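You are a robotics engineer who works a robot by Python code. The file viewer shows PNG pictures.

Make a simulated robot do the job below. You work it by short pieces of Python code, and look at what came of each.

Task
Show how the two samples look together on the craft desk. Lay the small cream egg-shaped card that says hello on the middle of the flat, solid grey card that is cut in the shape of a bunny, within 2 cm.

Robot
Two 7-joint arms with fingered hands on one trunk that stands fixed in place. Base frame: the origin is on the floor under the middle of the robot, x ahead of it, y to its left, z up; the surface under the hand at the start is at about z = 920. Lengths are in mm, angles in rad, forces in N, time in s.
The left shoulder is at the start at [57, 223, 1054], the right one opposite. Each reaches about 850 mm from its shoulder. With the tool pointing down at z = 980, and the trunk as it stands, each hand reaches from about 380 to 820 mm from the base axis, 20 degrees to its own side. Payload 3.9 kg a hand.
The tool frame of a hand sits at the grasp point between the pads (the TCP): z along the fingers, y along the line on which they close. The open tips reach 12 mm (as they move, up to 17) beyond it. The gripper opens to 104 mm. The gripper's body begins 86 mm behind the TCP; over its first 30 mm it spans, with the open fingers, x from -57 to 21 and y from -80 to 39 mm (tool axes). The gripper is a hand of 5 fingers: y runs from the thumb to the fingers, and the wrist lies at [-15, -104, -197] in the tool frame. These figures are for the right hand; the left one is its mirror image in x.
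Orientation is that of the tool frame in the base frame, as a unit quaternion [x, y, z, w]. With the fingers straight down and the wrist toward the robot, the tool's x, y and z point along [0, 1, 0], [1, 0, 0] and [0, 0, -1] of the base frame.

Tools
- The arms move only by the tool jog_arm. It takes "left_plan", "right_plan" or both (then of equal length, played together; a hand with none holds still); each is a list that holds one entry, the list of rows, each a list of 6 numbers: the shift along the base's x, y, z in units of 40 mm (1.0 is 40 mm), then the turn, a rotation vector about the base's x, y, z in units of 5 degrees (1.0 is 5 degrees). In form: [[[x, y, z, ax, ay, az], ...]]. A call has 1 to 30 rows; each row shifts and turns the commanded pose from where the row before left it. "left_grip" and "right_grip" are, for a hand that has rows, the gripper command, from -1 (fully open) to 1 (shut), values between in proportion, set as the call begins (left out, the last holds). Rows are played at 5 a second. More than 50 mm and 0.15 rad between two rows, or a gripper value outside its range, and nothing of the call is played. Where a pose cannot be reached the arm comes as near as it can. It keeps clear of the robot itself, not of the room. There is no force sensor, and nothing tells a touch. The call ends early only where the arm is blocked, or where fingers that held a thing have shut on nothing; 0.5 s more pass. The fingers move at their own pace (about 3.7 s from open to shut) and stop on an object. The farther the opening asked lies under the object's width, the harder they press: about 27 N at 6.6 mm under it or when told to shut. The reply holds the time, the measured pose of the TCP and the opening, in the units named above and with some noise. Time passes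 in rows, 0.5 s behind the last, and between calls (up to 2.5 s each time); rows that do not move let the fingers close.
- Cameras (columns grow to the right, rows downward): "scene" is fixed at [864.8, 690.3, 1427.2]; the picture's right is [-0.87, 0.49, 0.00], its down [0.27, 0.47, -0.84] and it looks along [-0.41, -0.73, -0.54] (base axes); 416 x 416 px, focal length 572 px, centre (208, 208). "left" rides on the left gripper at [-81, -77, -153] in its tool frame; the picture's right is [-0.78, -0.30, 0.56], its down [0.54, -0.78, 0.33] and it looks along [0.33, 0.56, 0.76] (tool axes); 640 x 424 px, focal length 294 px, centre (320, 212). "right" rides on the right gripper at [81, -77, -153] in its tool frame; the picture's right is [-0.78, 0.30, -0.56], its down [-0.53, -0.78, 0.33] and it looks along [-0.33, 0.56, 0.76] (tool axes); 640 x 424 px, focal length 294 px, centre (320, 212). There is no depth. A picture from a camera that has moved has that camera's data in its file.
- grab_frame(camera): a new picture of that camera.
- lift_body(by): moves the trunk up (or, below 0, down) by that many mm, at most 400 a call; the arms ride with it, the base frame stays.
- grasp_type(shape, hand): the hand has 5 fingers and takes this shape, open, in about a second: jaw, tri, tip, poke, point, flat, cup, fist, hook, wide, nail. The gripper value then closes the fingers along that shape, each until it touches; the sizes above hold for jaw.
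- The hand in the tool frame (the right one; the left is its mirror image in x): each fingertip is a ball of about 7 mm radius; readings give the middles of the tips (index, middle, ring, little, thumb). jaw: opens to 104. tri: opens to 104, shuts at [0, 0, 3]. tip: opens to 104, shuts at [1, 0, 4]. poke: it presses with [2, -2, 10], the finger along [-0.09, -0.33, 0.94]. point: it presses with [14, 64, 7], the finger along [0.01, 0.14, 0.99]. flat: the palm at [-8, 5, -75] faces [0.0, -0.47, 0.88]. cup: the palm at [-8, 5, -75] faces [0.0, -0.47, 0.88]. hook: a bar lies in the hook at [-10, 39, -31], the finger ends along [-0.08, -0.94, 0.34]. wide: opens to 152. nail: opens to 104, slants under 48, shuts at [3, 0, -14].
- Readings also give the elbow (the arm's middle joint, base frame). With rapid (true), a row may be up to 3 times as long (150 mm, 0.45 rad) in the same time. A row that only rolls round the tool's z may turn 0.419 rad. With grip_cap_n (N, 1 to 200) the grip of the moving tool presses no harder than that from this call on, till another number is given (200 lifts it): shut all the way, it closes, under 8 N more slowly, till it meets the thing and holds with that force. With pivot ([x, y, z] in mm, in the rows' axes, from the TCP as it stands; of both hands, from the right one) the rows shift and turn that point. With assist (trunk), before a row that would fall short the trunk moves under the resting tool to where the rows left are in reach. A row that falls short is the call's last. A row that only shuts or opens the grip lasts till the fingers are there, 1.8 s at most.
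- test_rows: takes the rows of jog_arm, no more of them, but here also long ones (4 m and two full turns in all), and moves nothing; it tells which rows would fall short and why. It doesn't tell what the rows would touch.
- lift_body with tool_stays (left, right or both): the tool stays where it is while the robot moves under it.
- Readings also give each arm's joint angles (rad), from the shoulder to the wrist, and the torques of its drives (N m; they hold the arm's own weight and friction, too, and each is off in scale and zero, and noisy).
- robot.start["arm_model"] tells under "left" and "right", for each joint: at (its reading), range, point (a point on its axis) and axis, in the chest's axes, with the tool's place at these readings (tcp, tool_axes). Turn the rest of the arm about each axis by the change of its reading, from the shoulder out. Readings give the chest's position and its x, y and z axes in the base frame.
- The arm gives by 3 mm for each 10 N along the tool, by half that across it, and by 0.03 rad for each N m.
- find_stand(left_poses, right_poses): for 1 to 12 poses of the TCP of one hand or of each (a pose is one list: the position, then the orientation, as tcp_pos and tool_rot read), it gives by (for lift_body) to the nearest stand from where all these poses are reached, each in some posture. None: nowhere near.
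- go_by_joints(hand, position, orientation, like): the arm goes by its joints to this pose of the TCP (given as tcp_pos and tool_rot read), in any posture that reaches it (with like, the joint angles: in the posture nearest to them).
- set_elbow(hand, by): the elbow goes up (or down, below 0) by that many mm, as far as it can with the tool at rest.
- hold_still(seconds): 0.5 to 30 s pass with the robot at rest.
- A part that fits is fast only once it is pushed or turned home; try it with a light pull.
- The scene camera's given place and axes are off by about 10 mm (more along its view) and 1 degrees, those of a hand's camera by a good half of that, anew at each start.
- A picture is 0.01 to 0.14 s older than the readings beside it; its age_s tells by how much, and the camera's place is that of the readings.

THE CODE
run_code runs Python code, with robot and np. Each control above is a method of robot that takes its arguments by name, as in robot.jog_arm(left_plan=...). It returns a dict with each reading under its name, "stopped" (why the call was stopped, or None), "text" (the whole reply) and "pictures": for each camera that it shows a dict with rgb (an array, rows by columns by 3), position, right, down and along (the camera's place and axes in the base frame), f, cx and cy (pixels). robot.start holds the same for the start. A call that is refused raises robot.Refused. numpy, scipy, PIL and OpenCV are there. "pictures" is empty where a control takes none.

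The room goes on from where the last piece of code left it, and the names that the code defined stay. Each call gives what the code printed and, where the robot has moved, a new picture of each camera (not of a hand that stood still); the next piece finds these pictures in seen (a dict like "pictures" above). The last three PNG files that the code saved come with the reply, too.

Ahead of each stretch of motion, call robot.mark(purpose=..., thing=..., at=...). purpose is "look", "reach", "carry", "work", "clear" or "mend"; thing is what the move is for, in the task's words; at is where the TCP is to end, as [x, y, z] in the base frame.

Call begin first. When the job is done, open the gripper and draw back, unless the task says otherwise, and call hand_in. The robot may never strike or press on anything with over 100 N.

Request:
begin()

```text
The code runs in /workdir/runs/start0.
time: 0.0
left_tcp_pos: [463.3, 386.3, 1088.5]
left_tool_rot: [0.707, 0.707, -0.001, 0.0]
left_finger_gap: 103.8
left_shape: jaw
left_fingertips: [[-5.9, 57.7, 3.6], [11.0, 58.9, 3.4], [28.6, 60.2, -0.3], [42.6, 56.4, -19.1], [-0.4, -58.6, 1.6]]
left_joint angles: [1.51, 1.051, -0.389, 1.82, 1.251, -2.012, 0.454]
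left_joint torques: [12.24, 3.03, 3.9, 0.31, -0.3, 0.71, 0.17]
left_elbow: [227.1, 503.5, 1034.2]
right_tcp_pos: [602.6, -85.0, 1158.3]
right_tool_rot: [0.707, 0.707, -0.001, -0.001]
right_finger_gap: 103.6
right_shape: jaw
right_fingertips: [[6.1, 57.7, 3.1], [-11.1, 59.2, 4.2], [-28.0, 59.1, 0.1], [-43.0, 56.8, -19.3], [-0.3, -59.0, 1.8]]
right_joint angles: [2.122, 0.295, -1.168, 1.175, -1.93, 1.765, -2.347]
right_joint torques: [16.48, -0.78, 5.63, 0.05, -0.61, -0.68, -0.11]
right_elbow: [348.6, -302.6, 1182.8]
trunk travel left (down, up): [-178.0, 214.0]
chest position: [19.2, 1.3, 1059.5]
chest axes: [[0.9864, -0.0004, -0.1647], [0.0002, 1.0, -0.0014], [0.1647, 0.0014, 0.9863]]
at 0 s; pictures: scene, right, left
```

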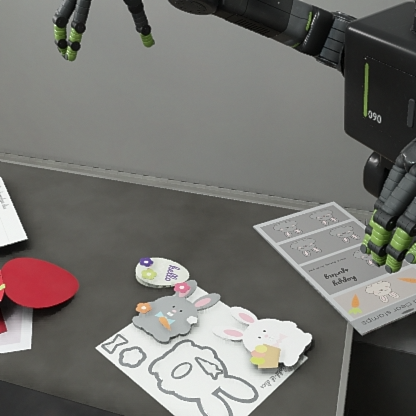

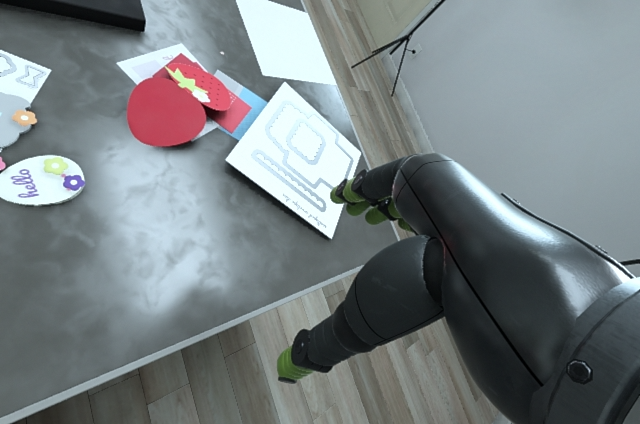

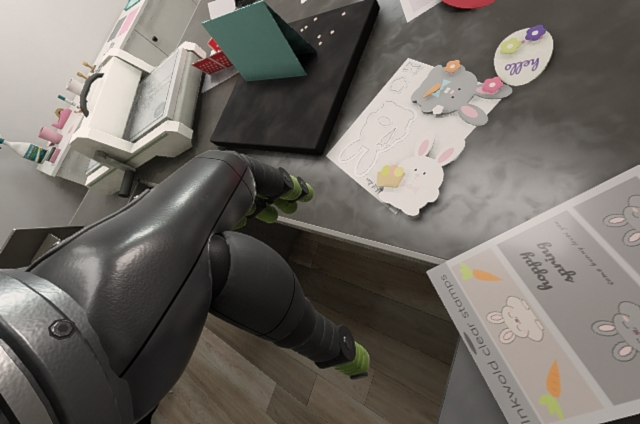

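```python
import numpy as np, cv2
from PIL import Image
S=robot.start
print(S.keys())
for k,p in S['pictures'].items():
    print(k,{a:(b if a!='rgb' else b.shape) for a,b in p.items()})
print(S['arm_model'])
def crop(p,box,sc,name):
    im=Image.fromarray(p['rgb'].astype(np.uint8)).crop(box)
    im=im.resize((im.width*sc,im.height*sc),Image.BICUBIC); im.save(name)
P=S['pictures']
crop(P['scene'],(90,230,330,416),5,'a.png')
crop(P['left'],(380,10,580,170),6,'b.png')
crop(P['right'],(0,70,140,230),6,'c.png')
```

```text
dict_keys(['stopped', 'text', 'time', 'left_tcp_pos', 'left_tool_rot', 'left_finger_gap', 'left_shape', 'left_fingertips', 'left_joint angles', 'left_joint torques', 'left_elbow', 'right_tcp_pos', 'right_tool_rot', 'right_finger_gap', 'right_shape', 'right_fingertips', 'right_joint angles', 'right_joint torques', 'right_elbow', 'trunk travel left (down, up)', 'chest position', 'chest axes', 'pictures', 'arm_model'])
scene {'position': array([ 864.8,  690.3, 1427.2]), 'right': array([-0.8719,  0.4897,  0.    ]), 'down': array([ 0.2661,  0.4738, -0.8394]), 'along': array([-0.411 , -0.7319, -0.5434]), 'f': 571.5, 'cx': 208.0, 'cy': 208.0, 'age_s': 0.064, 'rgb': (416, 416, 3)}
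right {'position': array([ 525.2,   -4. , 1309.8]), 'right': array([ 0.2974, -0.7752,  0.5574]), 'down': array([-0.777 , -0.5357, -0.3305]), 'along': array([ 0.5548, -0.3349, -0.7616]), 'f': 294.3, 'cx': 320.0, 'cy': 212.0, 'age_s': 0.044, 'rgb': (424, 640, 3)}
left {'position': array([ 388.3,  304.8, 1240.9]), 'right': array([-0.2975, -0.777 , -0.5548]), 'down': array([-0.7761,  0.5352, -0.3334]), 'along': array([ 0.556 ,  0.3314, -0.7623]), 'f': 294.3, 'cx': 320.0, 'cy': 212.0, 'age_s': 0.034, 'rgb': (424, 640, 3)}
{'left': {'at': [1.50971, 1.05121, -0.38886, 1.82038, 1.2521, -2.01254, 0.45396], 'range': [[-1.15192, 2.96706], [-0.40143, 2.56563], [-2.56563, 2.56563], [0.03491, 2.51327], [-2.86234, 2.86234], [-2.00713, 2.00713], [-3.00197, 3.00197]], 'point': [[37.6, 152.0, 0.6], [37.6, 221.5, 0.7], [86.3, 306.9, -2.1], [207.6, 502.2, 9.6], [243.2, 479.5, 98.9], [294.3, 397.7, 280.5], [334.2, 397.8, 242.7]], 'axis': [[0.0002, -1.0, -0.0014], [0.0589, -0.0014, 0.9983], [-0.4955, -0.8682, 0.028], [0.7796, -0.4587, -0.4264], [-0.2488, 0.3979, -0.883], [-0.3015, -0.8982, -0.3198], [-0.7257, -0.0014, 0.688]], 'slides': [False, False, False, False, False, False, False], 'tcp': [430.0, 383.0, 103.3], 'tool_axes': [[-0.0003, 1.0, 0.0017], [0.9862, 0.0, 0.1655], [0.1655, 0.0018, -0.9862]]}, 'right': {'at': [2.12302, 0.29566, -1.16745, 1.17513, -1.92946, 1.76505, -2.34729], 'range': [[-1.15192, 2.96706], [-0.40143, 2.56563], [-2.56563, 2.56563], [0.03491, 2.51327], [-2.86234, 2.86234], [-2.00713, 2.00713], [-3.00197, 3.00197]], 'point': [[37.7, -155.1, 0.1], [37.7, -224.6, 0.0], [117.7, -253.3, 49.5], [304.6, -302.6, 174.4], [351.7, -247.1, 241.3], [420.2, -103.5, 371.5], [460.1, -103.4, 333.6]], 'axis': [[0.0002, -1.0, -0.0014], [0.5264, 0.0013, -0.8503], [0.8135, -0.2918, 0.5031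], [-0.5813, -0.3766, 0.7213], [0.333, 0.6988, 0.6331], [-0.4912, 0.7017, -0.5161], [0.7254, 0.0016, -0.6883]], 'slides': [False, False, False, False, False, False, False], 'tcp': [555.7, -88.1, 194.2], 'tool_axes': [[-0.0003, 1.0, 0.002], [0.9863, 0.0, 0.1652], [0.1652, 0.002, -0.9863]]}}
at 0 s; pictures: a.png, b.png, c.png
```

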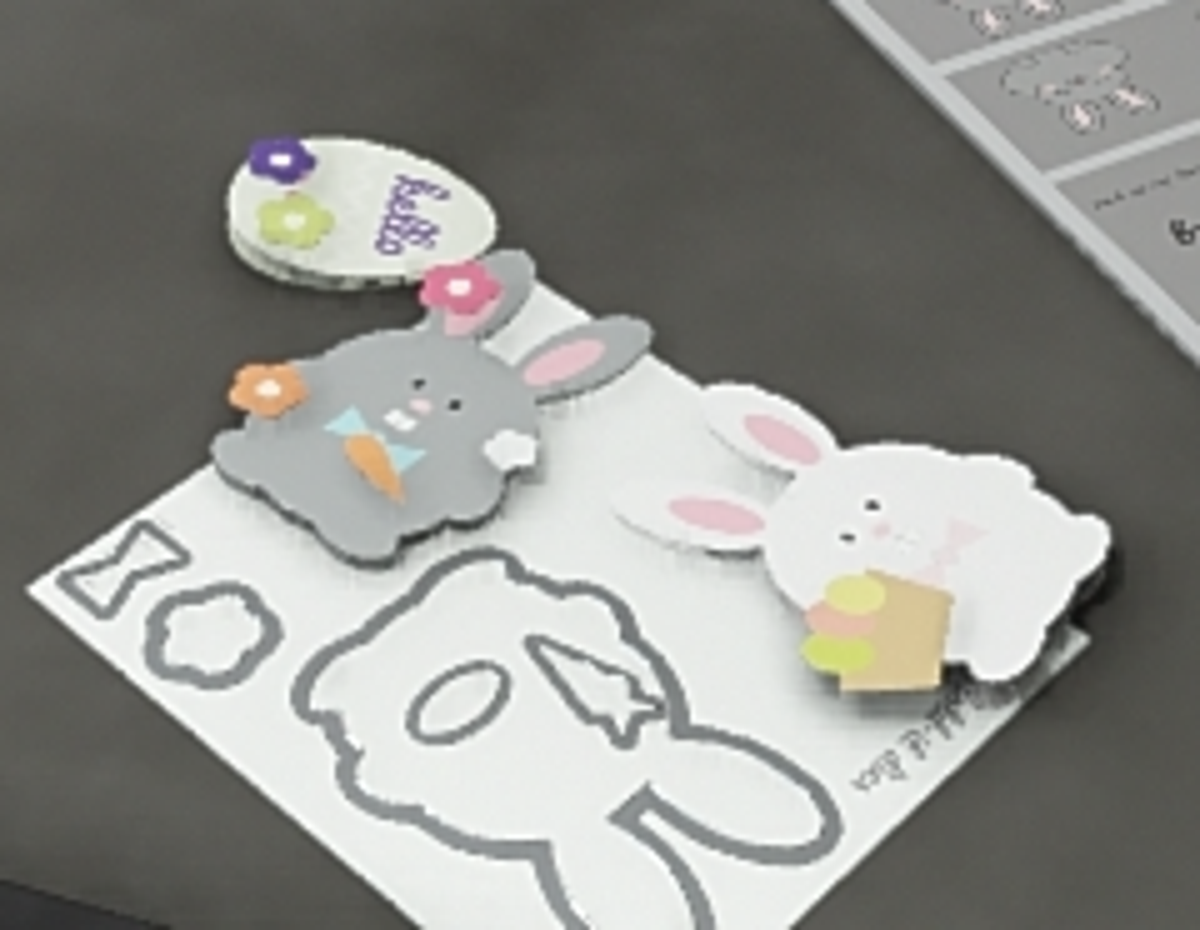

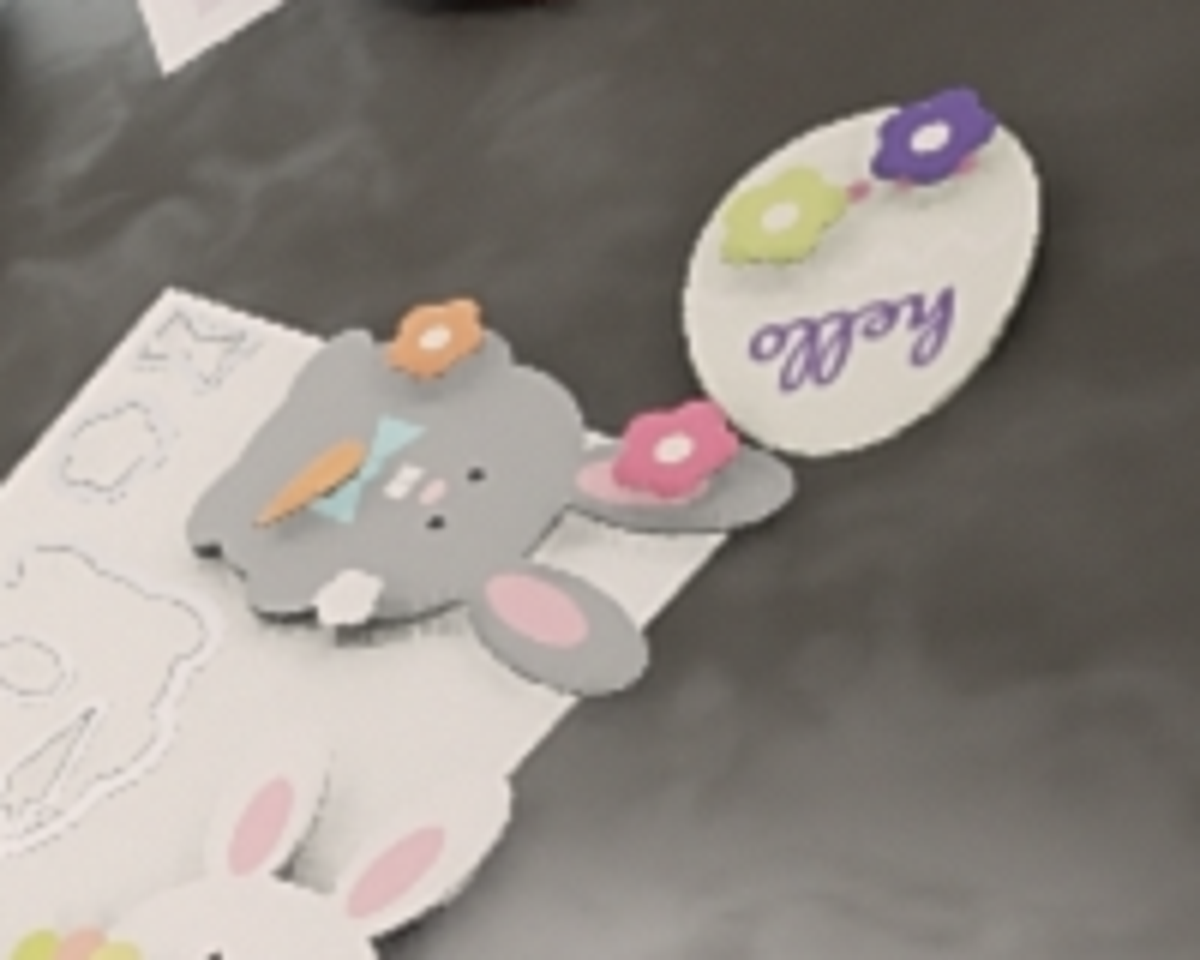

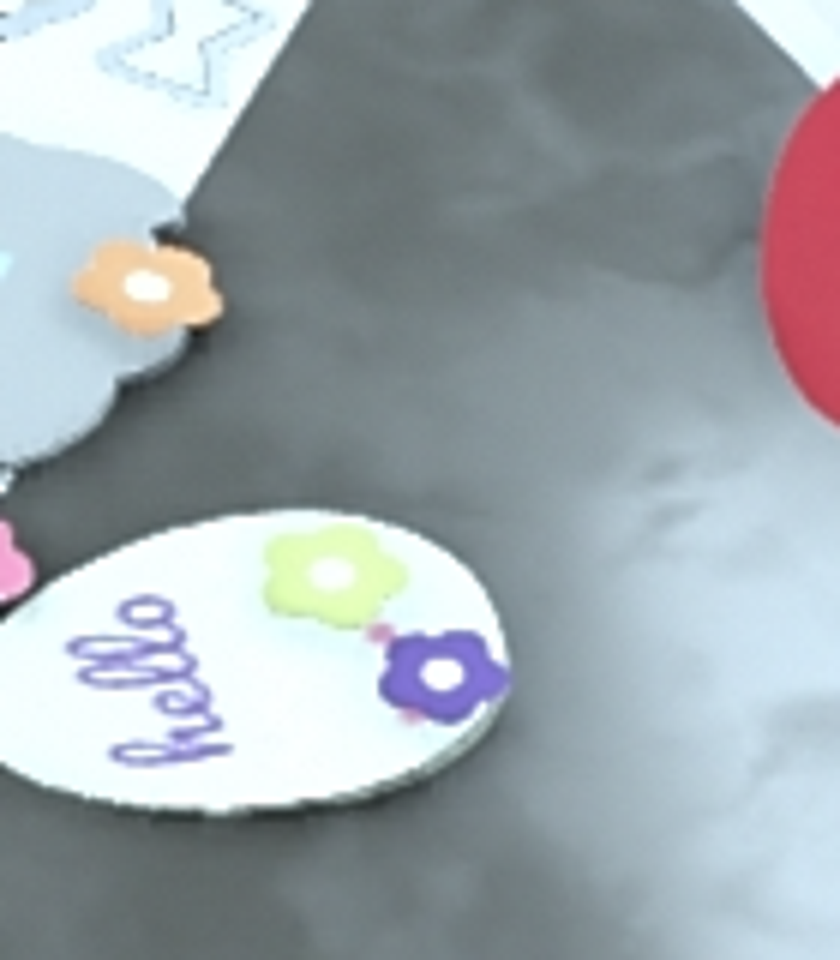

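```python
def ray(p,u,v):
    d=p['along']+p['right']*(u-p['cx'])/p['f']+p['down']*(v-p['cy'])/p['f']
    return np.array(p['position'],float),d/np.linalg.norm(d)
def tri(rs):
    A=np.zeros((3,3));b=np.zeros(3)
    for o,d in rs:
        M=np.eye(3)-np.outer(d,d);A+=M;b+=M@o
    x=np.linalg.solve(A,b)
    return x,[round(float(np.linalg.norm((np.eye(3)-np.outer(d,d))@(x-o))),1) for o,d in rs]
def onz(p,u,v,z):
    o,d=ray(p,u,v);return o+d*(z-o[2])/d[2]
def proj(p,X):
    d=np.asarray(X,float)-p['position'];z=d@p['along']
    return np.stack([p['cx']+p['f']*(d@p['right'])/z,p['cy']+p['f']*(d@p['down'])/z],-1)
sc=lambda x,y:ray(P['scene'],90+x/5,230+y/5)
lf=lambda x,y:ray(P['left'],380+x/6,10+y/6)
rt=lambda x,y:ray(P['right'],x/6,70+y/6)
F={'purple':[(281,160),(931,138),(441,675)],'green':[(294,221),(781,216),(333,574)],'orange':[(268,388),(435,338),(147,287)],'o':[(390,245),(765,347),(146,611)],'dot':[(293,193),(858,190),(379,633)],'pink':[(459,288),(673,450),None],'eye1':[(419,384),(476,474),None],'eye2':[(455,404),(435,522),None],'corner':[(25,590),(170,287),None]}
np.set_printoptions(precision=1,suppress=True)
for k,(a,b,c) in F.items():
    print(k,'SL',*tri([sc(*a),lf(*b)]))
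    if c: print('    LR',*tri([lf(*b),rt(*c)]),'all',*tri([sc(*a),lf(*b),rt(*c)]))
print(tri([lf(170,287),ray(P['right'],52,69)]))
def ortho(p,x0,x1,y0,y1,z,s=5,name=None,grid=20):
    # up=+x, left=+y
    xs=x1-(np.arange(int((x1-x0)*s))+.5)/s; ys=y1-(np.arange(int((y1-y0)*s))+.5)/s
    X,Y=np.meshgrid(xs,ys,indexing='ij')
    uv=proj(p,np.stack([X,Y,np.full_like(X,z)],-1))-0.5
    im=cv2.remap(p['rgb'].astype(np.uint8),uv[...,0].astype(np.float32),uv[...,1].astype(np.float32),cv2.INTER_CUBIC)
    im=np.ascontiguousarray(im)
    if grid:
        for x in range(int(np.ceil(x0/grid))*grid,int(x1),grid):
            r=int((x1-x)*s);cv2.line(im,(0,r),(im.shape[1],r),(255,255,0),1);cv2.putText(im,str(x),(2,r-2),0,.45,(255,0,0),1)
        for y in range(int(np.ceil(y0/grid))*grid,int(y1),grid):
            c=int((y1-y)*s);cv2.line(im,(c,0),(c,im.shape[0]),(255,255,0),1);cv2.putText(im,str(y),(c+2,12),0,.45,(255,0,0),1)
    if name: Image.fromarray(im).save(name)
    return im
```

```text
purple SL [639.9 127.7 947. ] [5.5, 5.5]
    LR [653.1 117.7 921. ] [3.4, 3.4] all [642.7 117.6 938.6] [6.9, 10.0, 7.3]
green SL [646.6 150.  945.4] [5.0, 5.0]
    LR [660.1 141.6 920.3] [3.3, 3.3] all [649.5 140.7 937.2] [6.6, 9.5, 7.4]
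orange SL [676.8 200.8 942.1] [4.5, 4.5]
    LR [690.7 196.2 918.9] [3.4, 3.4] all [679.7 193.3 934.6] [5.7, 8.9, 7.1]
o SL [626.9 166.4 941.6] [4.7, 4.7]
    LR [640.2 158.1 914.8] [3.3, 3.3] all [629.9 156.8 932.5] [7.0, 9.6, 8.0]
dot SL [641.8 139.3 944.8] [5.4, 5.4]
    LR [655.  130.1 919. ] [3.3, 3.3] all [644.6 129.5 936.4] [6.8, 9.8, 7.3]
pink SL [618.8 188.9 941.6] [3.7, 3.7]
eye1 SL [642.7 213.3 939.5] [3.3, 3.3]
eye2 SL [638.4 224.4 940.1] [3.2, 3.2]
corner SL [749.4 226.5 933.3] [4.7, 4.7]
(array([765.2, 224.6, 912.2]), [2.7, 2.7])
at 0 s; pictures: none, as the robot has not moved
```

```python
fr={c:[robot.grab_frame(camera=c)['pictures'][c] for i in range(6)] for c in ['scene','left','right']}
A0={}
for c in fr:
    p=dict(fr[c][0]); p['rgb']=np.mean([f['rgb'] for f in fr[c]],0)
    for k in ['position','right','down','along']:
        p[k]=np.mean([f[k] for f in fr[c]],0)
    A0[c]=p
    print(c,p['position'],np.std([f['position'] for f in fr[c]],0))
ortho(A0['scene'],560,740,80,300,933,name='a.png')
ortho(A0['left'],560,740,80,300,927,name='b.png')
ortho(A0['right'],560,740,80,300,927,name='c.png');
```

```text
scene [ 864.8  690.3 1427.2] [0. 0. 0.]
left [ 388.3  304.8 1240.9] [0. 0. 0.]
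right [ 525.2   -4.  1309.8] [0. 0. 0.]
at 0 s; pictures: a.png, b.png, c.png
```

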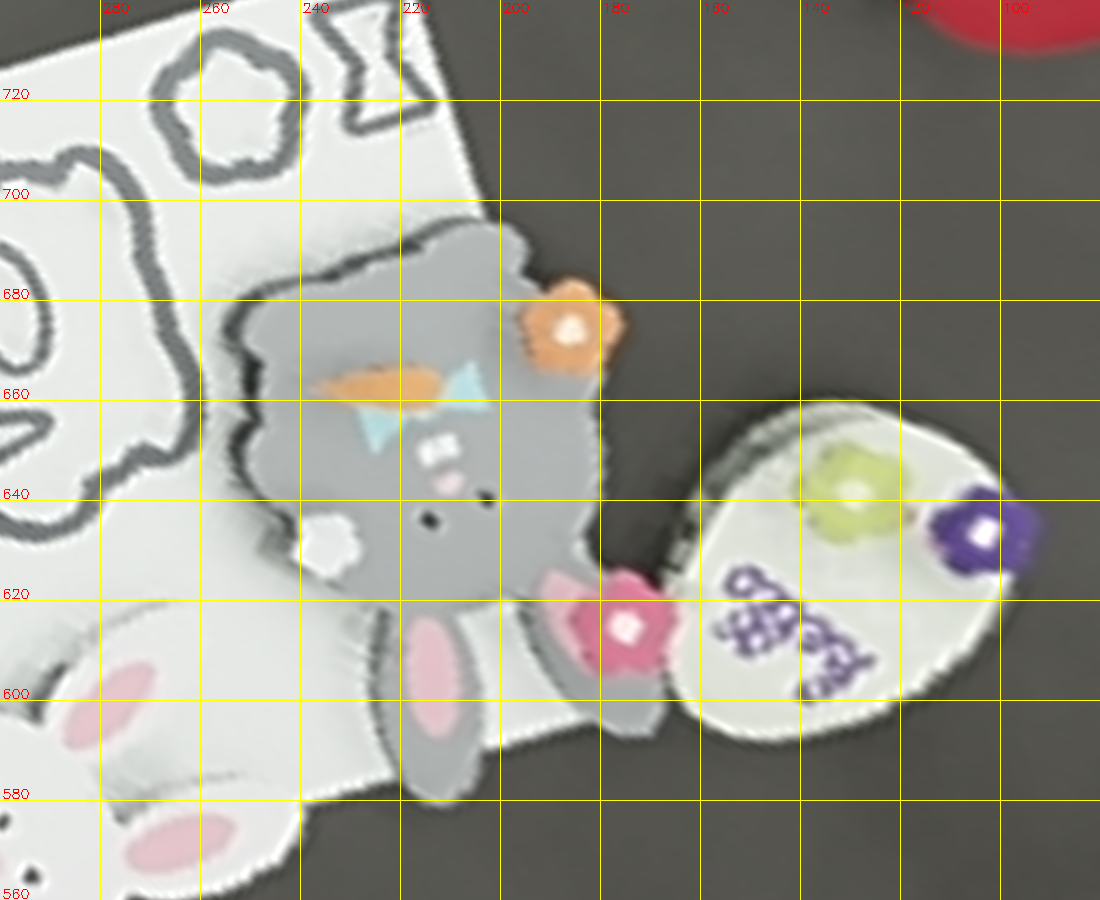

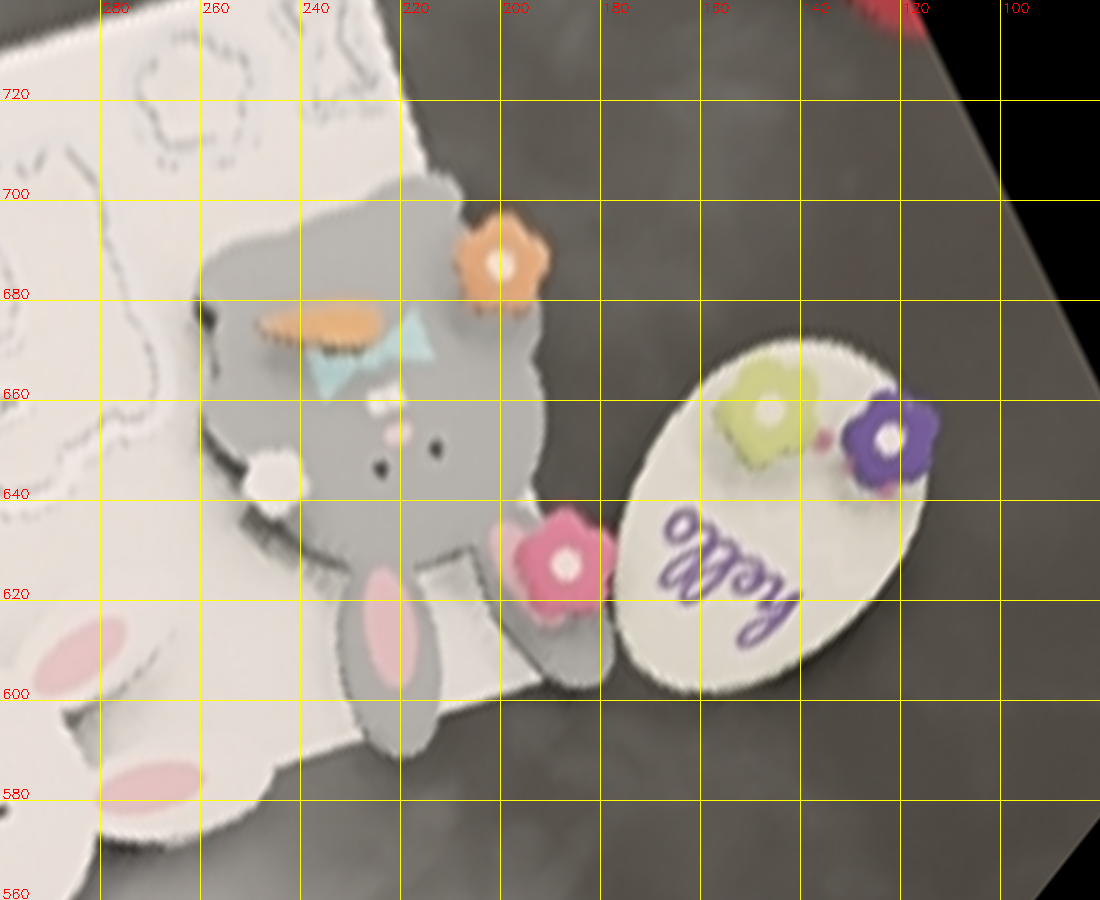

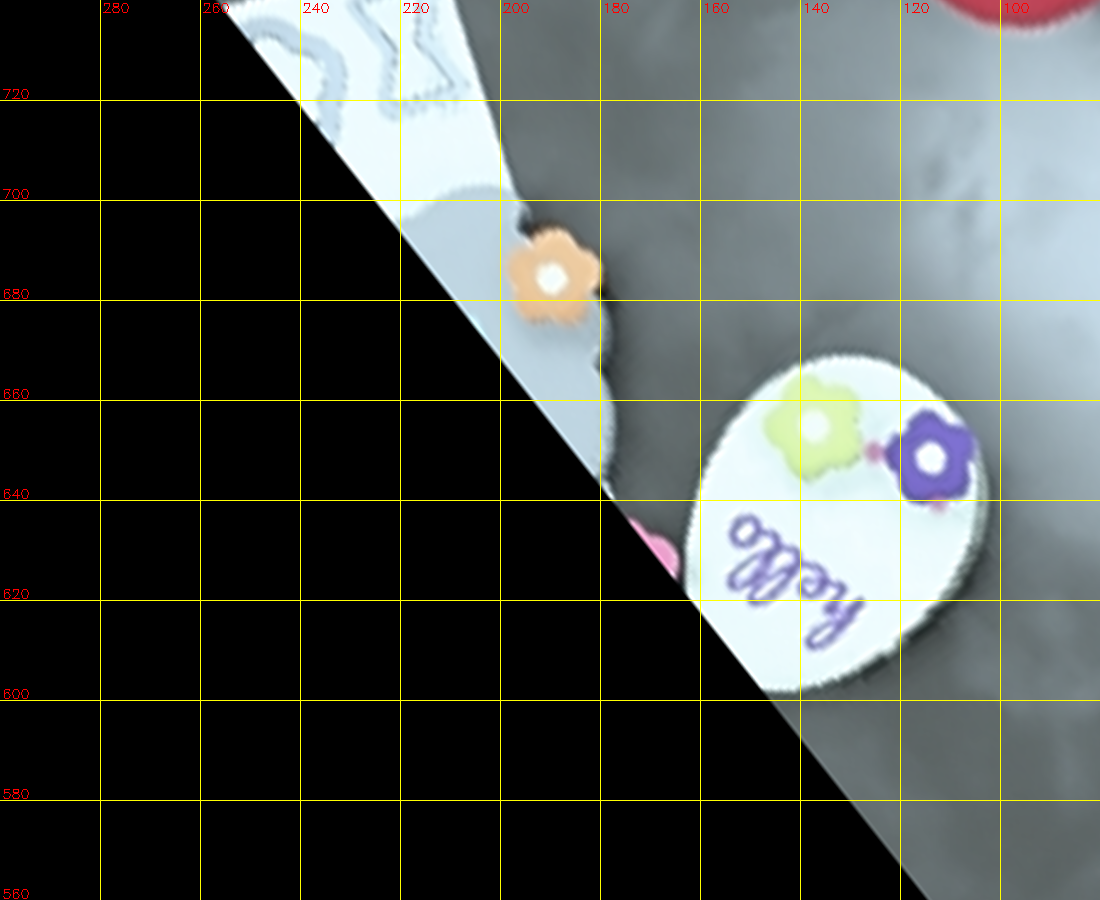

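```python
crop(A0['scene'],(128,250,228,350),11,'a.png')
crop(A0['scene'],(40,0,170,70),8,'b.png')
crop(A0['right'],(250,140,450,400),4,'c.png')
```

```text
at 0 s; pictures: a.png, b.png, c.png
```

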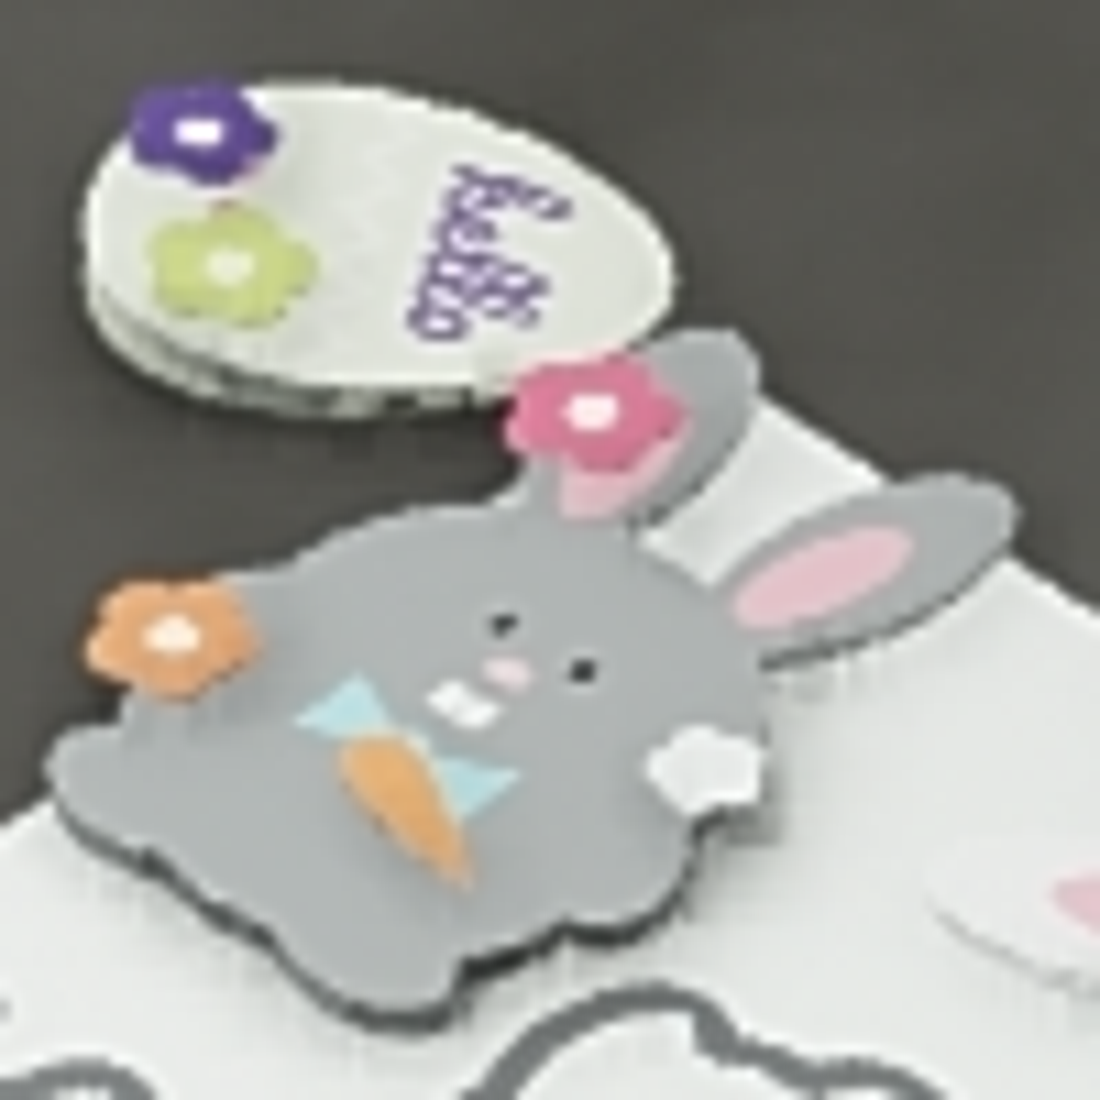

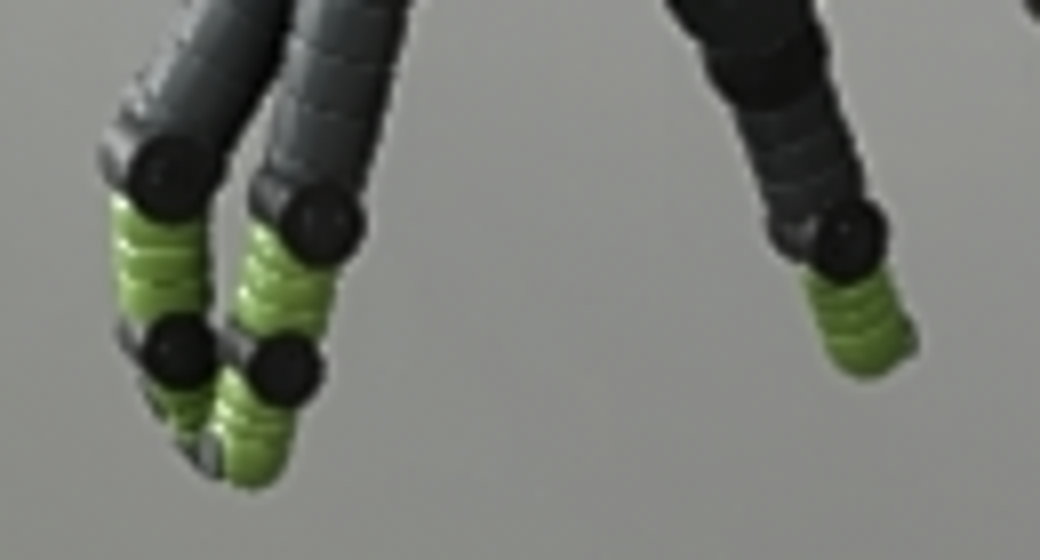

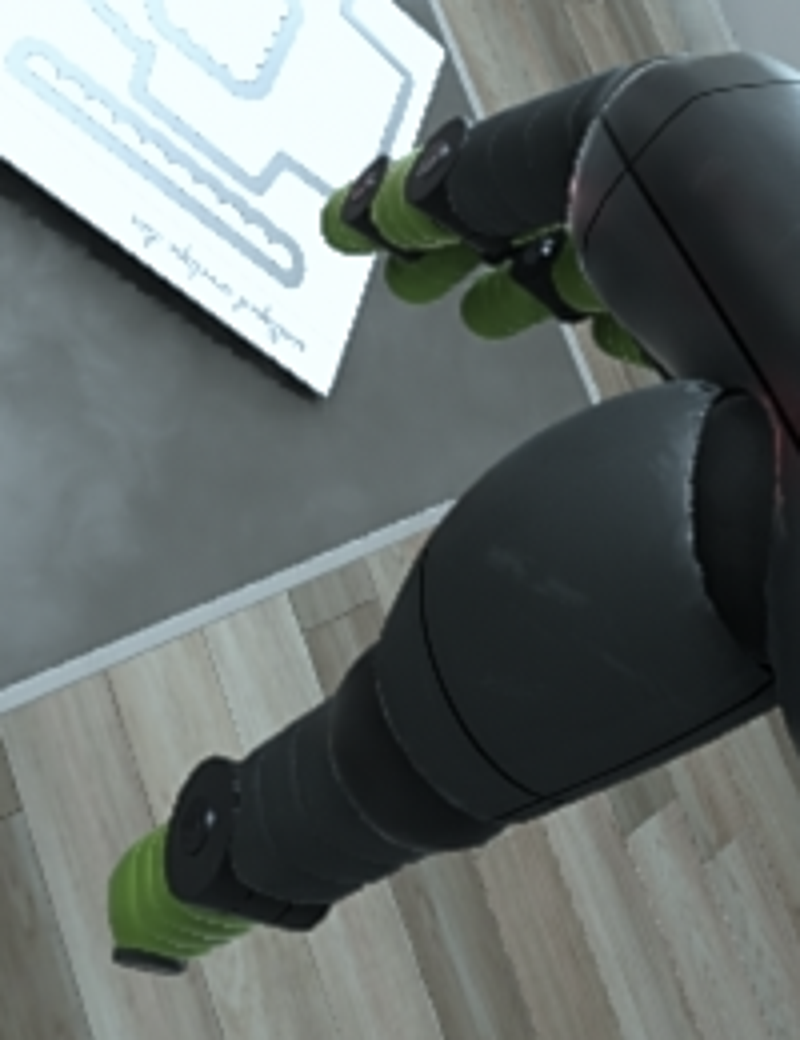

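```python
from scipy.spatial.transform import Rotation as R
R0=R.from_matrix(np.array([[0,1,0],[1,0,0],[0,0,-1]],float).T)
def ori(yaw): return R.from_euler('z',yaw,degrees=True)*R0
def seg(d,rv,n,ease=True):
    t=np.linspace(0,1,n+1); s=(1-np.cos(np.pi*t))/2 if ease else t
    return [[float(v) for v in np.r_[np.array(d)*k/40,np.array(rv)*k/5]] for k in np.diff(s)]
p0=np.array(S['right_tcp_pos'])
rows=seg(np.array([637,141,1020])-p0,[0,0,52],6,False)+seg([0,0,-90],[0,0,0],2,False)+seg([0,0,40],[0,0,0],1)+seg([12,77,0],[0,0,35],3,False)+seg([0,0,-35],[0,0,0],1)
print(robot.test_rows(right_plan=[rows])['text'])
print(robot.find_stand(right_poses=[[637,141,933]+list(ori(52).as_quat()),[650,218,940]+list(ori(87).as_quat()),[650,218,940]+list(ori(52).as_quat())])['text'])
```

```text
right hand would fall short: row 6, 7, 8, 9, 10, 11, 12, 13 (row 6: joint 7 at its end (1 is at the shoulder); short by 41.0 mm and 0.14 rad; no clear posture reaches the last pose from here; with assist the robot looks for a place from which the rows are in reach)
right fingertips at the last pose, as now bent (base frame): [[644.0, 276.0, 933.0], [661.0, 276.0, 932.0], [678.0, 275.0, 936.0], [693.0, 272.0, 955.0], [644.0, 158.0, 934.0]]
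by: None
at 0 s; pictures: scene
```

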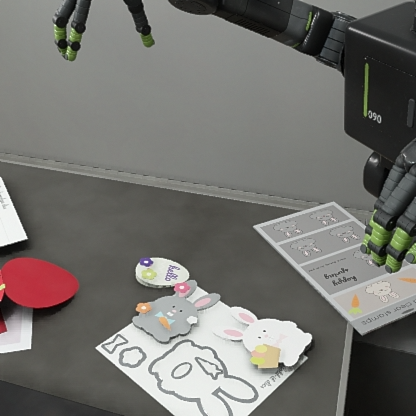

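```python
from scipy.optimize import least_squares
AM=S['arm_model'];CP=np.array(S['chest position']);CA=np.array(S['chest axes']).T
def fk(h,q,full=False):
    m=AM[h];Rm=np.eye(3);t=np.zeros(3);pts=[]
    for i in range(7):
        a=np.array(m['axis'][i]);a/=np.linalg.norm(a);p=np.array(m['point'][i])
        pts.append(CP+CA@(Rm@p+t))
        r=R.from_rotvec(a*(q[i]-m['at'][i])).as_matrix()
        t=t+Rm@(p-r@p);Rm=Rm@r
    pos=CP+CA@(Rm@np.array(m['tcp'])+t);Ro=CA@Rm@np.array(m['tool_axes']).T
    return (pos,Ro,pts) if full else (pos,Ro)
rng=np.random.default_rng(0)
def ik(h,pos,Ro,n=12):
    m=AM[h];lo,hi=np.array(m['range']).T;out=[]
    def f(q):
        p,r=fk(h,q);return np.r_[(p-pos),200*R.from_matrix(r@Ro.as_matrix().T).as_rotvec(),0.5*((2*q-lo-hi)/(hi-lo))**6]
    for k in range(n):
        q0=np.clip(m['at'],lo+.02,hi-.02) if k==0 else rng.uniform(lo,hi)
        s=least_squares(f,q0,bounds=(lo,hi),max_nfev=40)
        if np.linalg.norm(s.fun[:6])<1.5: out.append((k,round(float(np.min(np.minimum(s.x-lo,hi-s.x))),2),np.round(s.x,2),fk(h,s.x,True)[2][3]))
    return out
np.set_printoptions(precision=2,suppress=True)
for h,yaws in [('right',[-35,20,40,52]),('left',[-128,-90,-35,0,30,52])]:
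    p0=np.array(S[h+'_tcp_pos'])
    for yaw in yaws:
        rows=seg(np.array([637,141,1020])-p0,[0,0,yaw],6,False)+seg([0,0,-88],[0,0,0],2,False)+seg([0,0,40],[0,0,0],1)+seg([12,77,0],[0,0,0],3,False)+seg([0,0,-33],[0,0,0],1)
        print(h,yaw,robot.test_rows(**{h+'_plan':[rows]})['text'].split('\n')[0])
        for o in ik(h,np.array([637,141,933]),ori(yaw),3): print('    ',o)
```

```text
right -35 right hand would fall short: row 5, 6, 10, 11, 12 (row 5: the arm would meet the robot's body; short by 10.0 mm and 0.017 rad; no clear posture reaches the last pose from here; with assist the robot looks for a place from which the rows are in reach)
right 20 right hand would fall short: row 11, 12 (row 11: the arm would meet the robot's body; short by 3.0 mm and 0.0 rad; no clear posture reaches the last pose from here; it does with the tool turned by [0.471, -0.227, 0.0] rad about the base axes; with assist the robot looks for a place from which the rows are in reach)
     (0, 0.26, array([ 1.92, -0.14, -1.64,  0.9 , -1.8 ,  1.12, -2.37]), array([ 372.45, -158.02, 1113.26]))
right 40 right hand would fall short: row 11, 12 (row 11: joint 7 at its end (1 is at the shoulder); short by 4.0 mm and 0.0 rad; no clear posture reaches the last pose from here; it does with the tool turned by [0.524, -0.052, 0.0] rad about the base axes; with assist the robot looks for a place from which the rows are in reach)
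     (0, 0.16, array([ 1.9 , -0.1 , -1.61,  0.86, -1.59,  1.02, -2.84]), array([ 376.29, -172.15, 1106.15]))
right 52 right hand would fall short: row 6, 7, 8, 9, 10, 11, 12, 13 (row 6: joint 7 at its end (1 is at the shoulder); short by 41.0 mm and 0.14 rad; no clear posture reaches the last pose from here; it does with the tool turned by [0.419, -0.314, 0.0] rad about the base axes; with assist the robot looks for a place from which the rows are in reach)
left -128 left hand would fall short: row 6, 7, 8, 9, 10, 11, 12, 13 (row 6: joint 6 at its end (1 is at the shoulder); short by 42.0 mm and 0.297 rad; no clear posture reaches the last pose from here; it does with the tool turned by [0.07, -0.524, 0.0] rad about the base axes; with assist the robot looks for a place from which the rows are in reach)
left -90 every row is in reach
     (0, 0.38, array([ 1.69,  0.35, -1.05,  0.75,  1.77, -1.62, -1.14]), array([ 369.93,  320.18, 1048.6 ]))
     (1, 0.55, array([ 1.87,  0.4 , -1.59,  0.75, -0.91,  1.45,  1.92]), array([ 363.6 ,  331.22, 1094.72]))
     (2, 0.42, array([ 1.72,  0.37, -1.17,  0.75, -1.27,  1.58,  1.99]), array([ 368.51,  324.66, 1058.43]))
left -35 every row is in reach
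     (0, 0.59, array([ 1.48,  0.52, -0.88,  1.39,  1.16, -1.42,  0.08]), array([342.08, 372.71, 992.72]))
left 0 every row is in reach
     (0, 0.44, array([ 1.55,  0.5 , -1.04,  1.51,  0.87, -1.57,  0.81]), array([ 349.04,  365.13, 1009.94]))
left 30 every row is in reach
     (0, 0.29, array([ 1.76,  0.42, -1.36,  1.42,  0.91, -1.72,  1.4 ]), array([ 363.01,  339.73, 1064.91]))
     (2, 0.08, array([ 1.19, -0.21, -0.12,  1.42, -0.47, -1.93,  0.48]), array([340.81, 150.83, 906.24]))
left 52 every row is in reach
     (0, 0.17, array([ 1.86,  0.31, -1.53,  1.26,  1.02, -1.84,  1.74]), array([ 372.35,  302.53, 1094.13]))
     (1, 0.42, array([ 2.12,  0.26, -1.97,  1.26,  1.39, -1.58,  1.84]), array([ 357.33,  289.51, 1166.84]))
     (2, 0.42, array([ 2.12,  0.26, -1.97,  1.26, -1.75,  1.59, -1.3 ]), array([ 357.43,  289.65, 1166.47]))
at 0 s; pictures: scene
```

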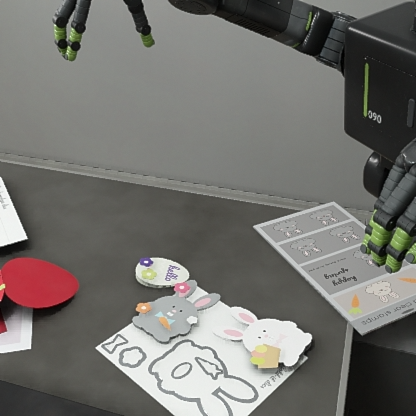

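```python
gv=lambda w:1-2*w/104
def show(r):
    for k in ['stopped','time','left_tcp_pos','left_tool_rot','left_finger_gap','left_fingertips','left_joint angles','left_joint torques','left_elbow','chest position']: print(k,r.get(k))
def avg(c,n=6):
    rs=[robot.grab_frame(camera=c) for i in range(n)]
    f=[r['pictures'][c] for r in rs]
    p=dict(f[0]); p['rgb']=np.mean([x['rgb'] for x in f],0)
    for k in ['position','right','down','along']: p[k]=np.mean([x[k] for x in f],0)
    p['rs']=rs
    return p
hov=np.array([634,143,1000.])
robot.mark(purpose='reach',thing='cream egg-shaped hello card',at=[637,142,935])
r=robot.grasp_type(shape='tri',hand='left');show(r)
cmd=np.array(S['left_tcp_pos'])
r=robot.jog_arm(left_plan=[seg(hov-cmd,[0,0,-30],12)],left_grip=gv(90));show(r)
cmd=hov.copy();r1=r
A1={c:avg(c) for c in ['scene','left','right']}
print(A1['left']['rs'][0]['text'])
```

```text
stopped None
time 0.9
left_tcp_pos [463.1, 386.7, 1088.7]
left_tool_rot [0.707, 0.707, -0.001, 0.0]
left_finger_gap 101.7
left_fingertips [[-8.4, 57.1, 3.4], [8.6, 59.3, 4.1], [24.7, -7.3, -49.5], [35.1, -9.1, -54.1], [-0.4, -58.6, 1.6]]
left_joint angles [1.51, 1.051, -0.389, 1.819, 1.253, -2.014, 0.454]
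left_joint torques [12.57, 3.55, 3.47, 0.16, -0.36, 0.68, 0.14]
left_elbow [227.1, 503.5, 1034.2]
chest position [19.2, 1.3, 1059.5]
stopped None
time 4.6
left_tcp_pos [632.7, 141.7, 999.6]
left_tool_rot [0.865, 0.502, -0.001, 0.0]
left_finger_gap 89.5
left_fingertips [[-8.6, 51.9, 4.8], [9.3, 51.7, 3.0], [25.1, -7.9, -55.6], [35.9, -7.4, -62.2], [0.5, -52.7, 3.1]]
left_joint angles [1.628, 0.506, -0.888, 1.381, 1.176, -1.534, 0.202]
left_joint torques [19.82, 0.84, 5.45, 2.04, -0.01, 0.65, 0.09]
left_elbow [352.5, 368.6, 1035.1]
chest position [20.3, 0.7, 1060.7]
taken
at 5 s; pictures: scene, left
```

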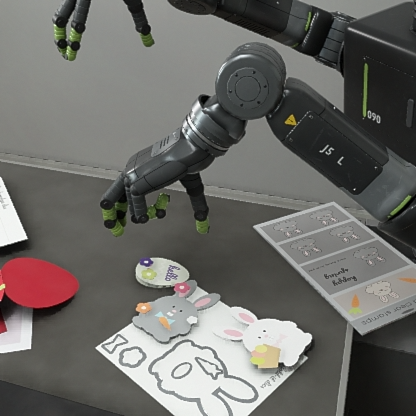

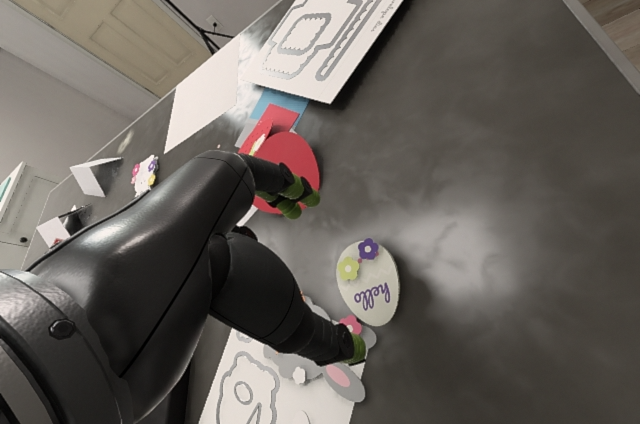

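```python
crop(A1['left'],(270,160,430,424),5,'a.png')
crop(A1['scene'],(90,180,230,300),8,'b.png')
crop(A1['right'],(0,0,400,260),3,'c.png')
print(A1['left']['rs'][0].keys())
for c in ['left','right']:print([ (x['pictures'][c]['position'],x['pictures'][c]['along']*1000) for x in A1[c]['rs'][:2]], r1['pictures'].get(c,{}).get('position'))
```

```text
dict_keys(['stopped', 'text', 'taken', 'pictures'])
[(array([ 527. ,  110.5, 1152.9]), array([ 645.6,   13.2, -763.6])), (array([ 527. ,  110.5, 1152.9]), array([ 645.6,   13.2, -763.6]))] None
[(array([ 525.5,   -4.5, 1310. ]), array([ 553.9, -335.3, -762.1])), (array([ 525.5,   -4.5, 1310. ]), array([ 553.9, -335.3, -762.1]))] None
at 5 s; pictures: a.png, b.png, c.png
```

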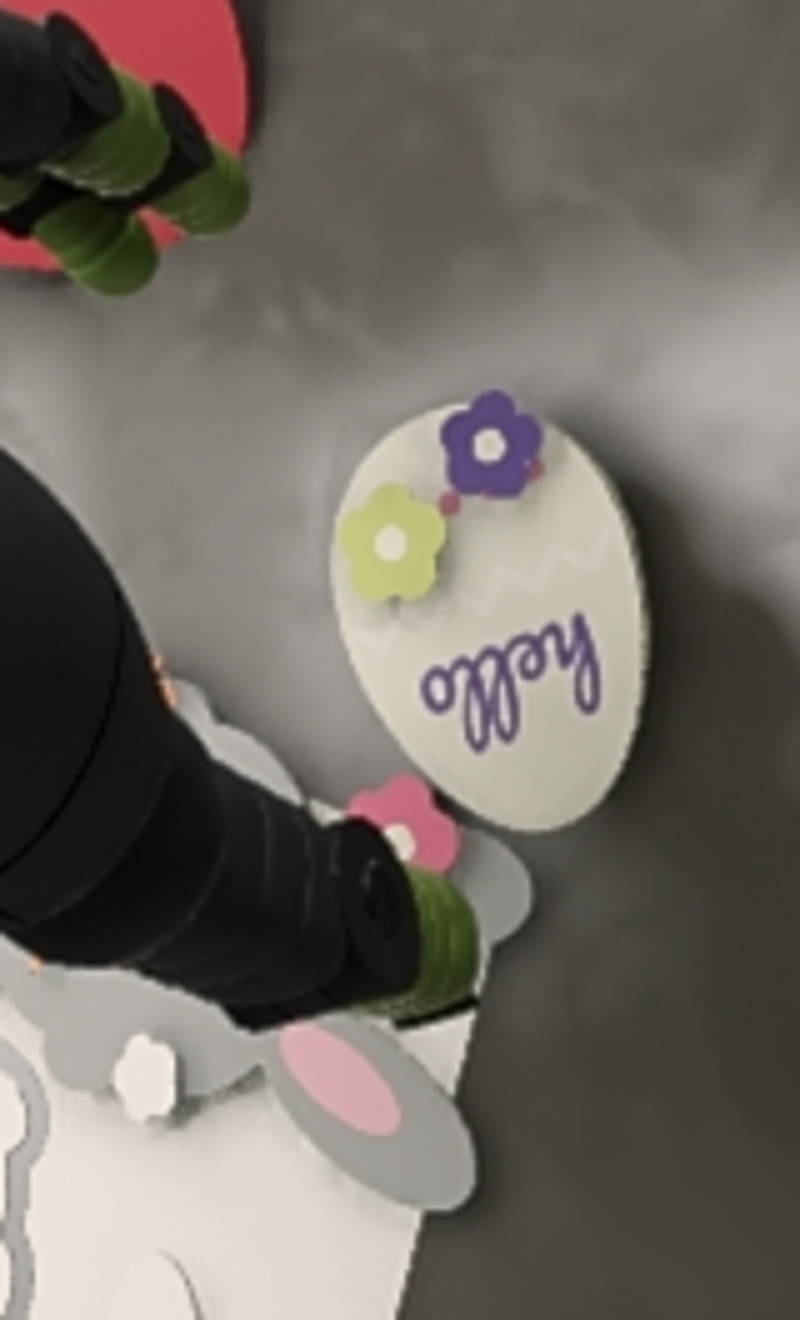

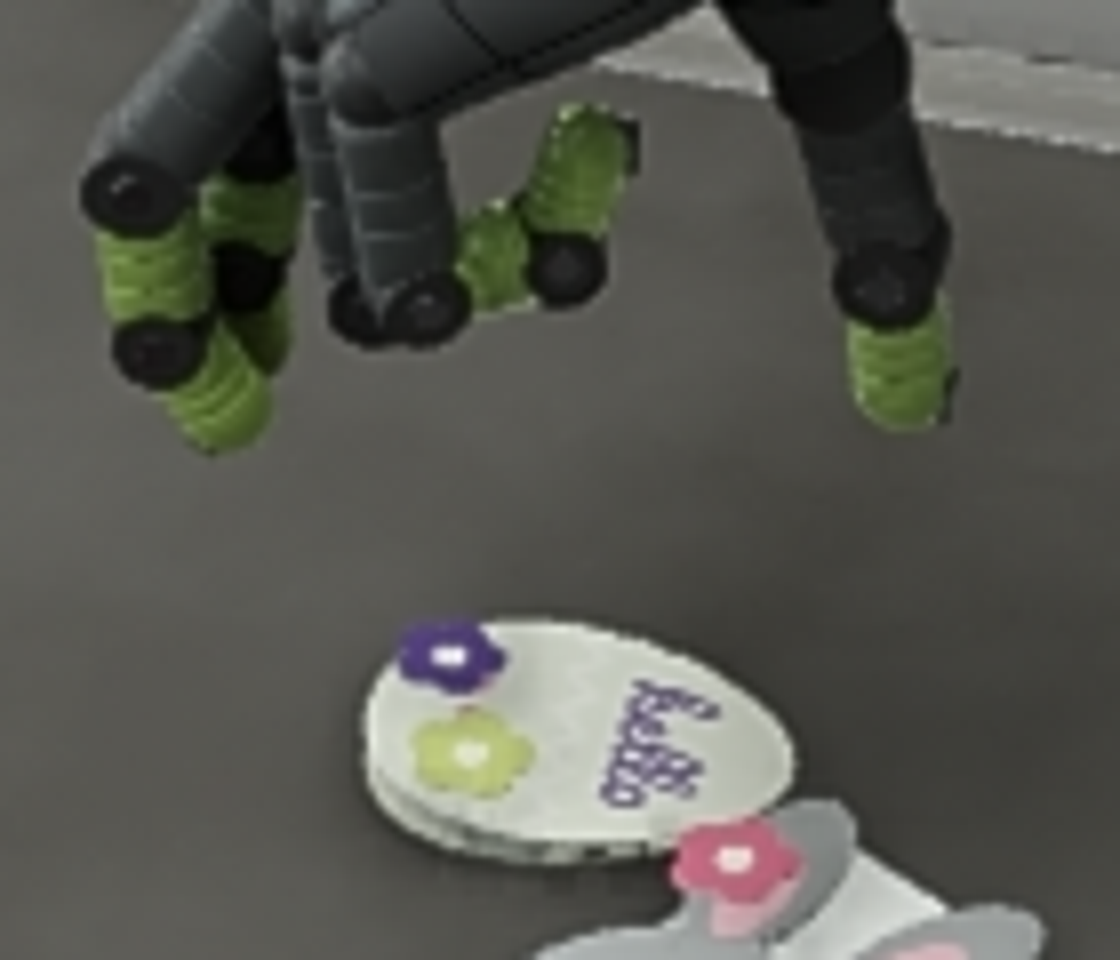

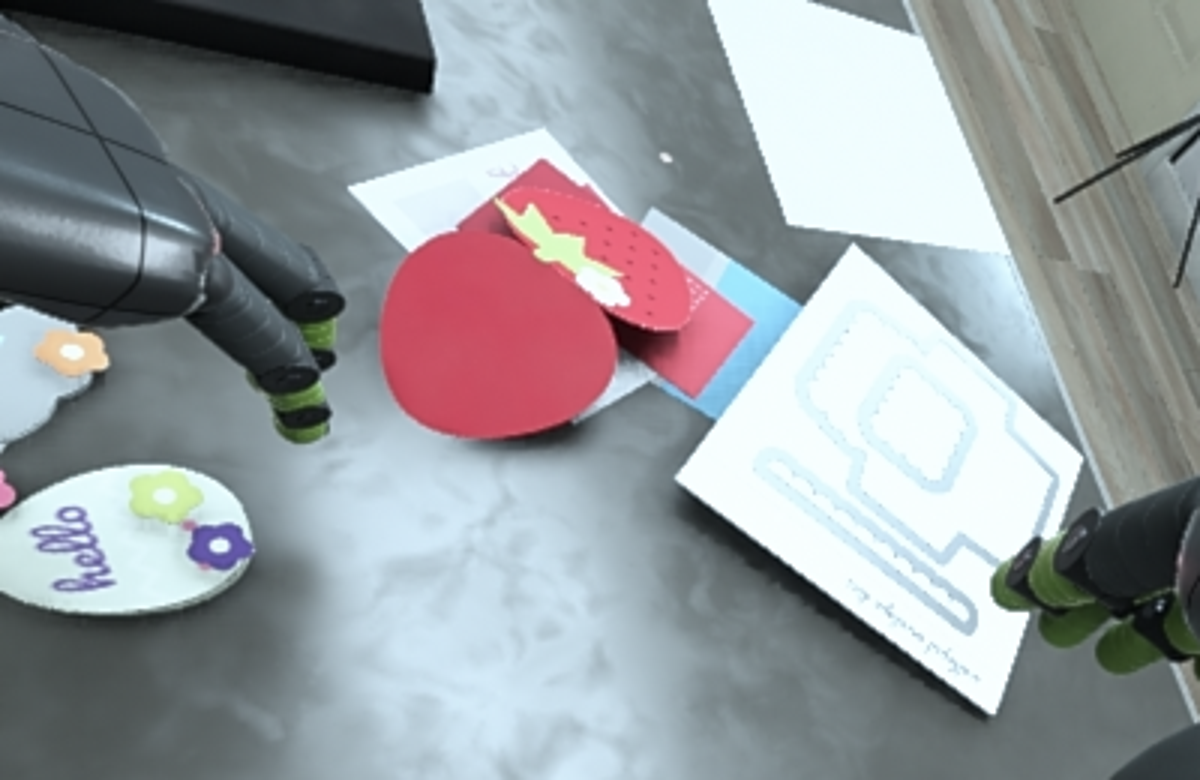

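```python
crop(A0['left'],(300,0,640,300),4,'d.png')
crop(A0['scene'],(0,0,416,416),3,'e.png')
crop(A1['left'],(140,0,440,240),4,'f.png')
```

```text
at 5 s; pictures: d.png, e.png, f.png
```

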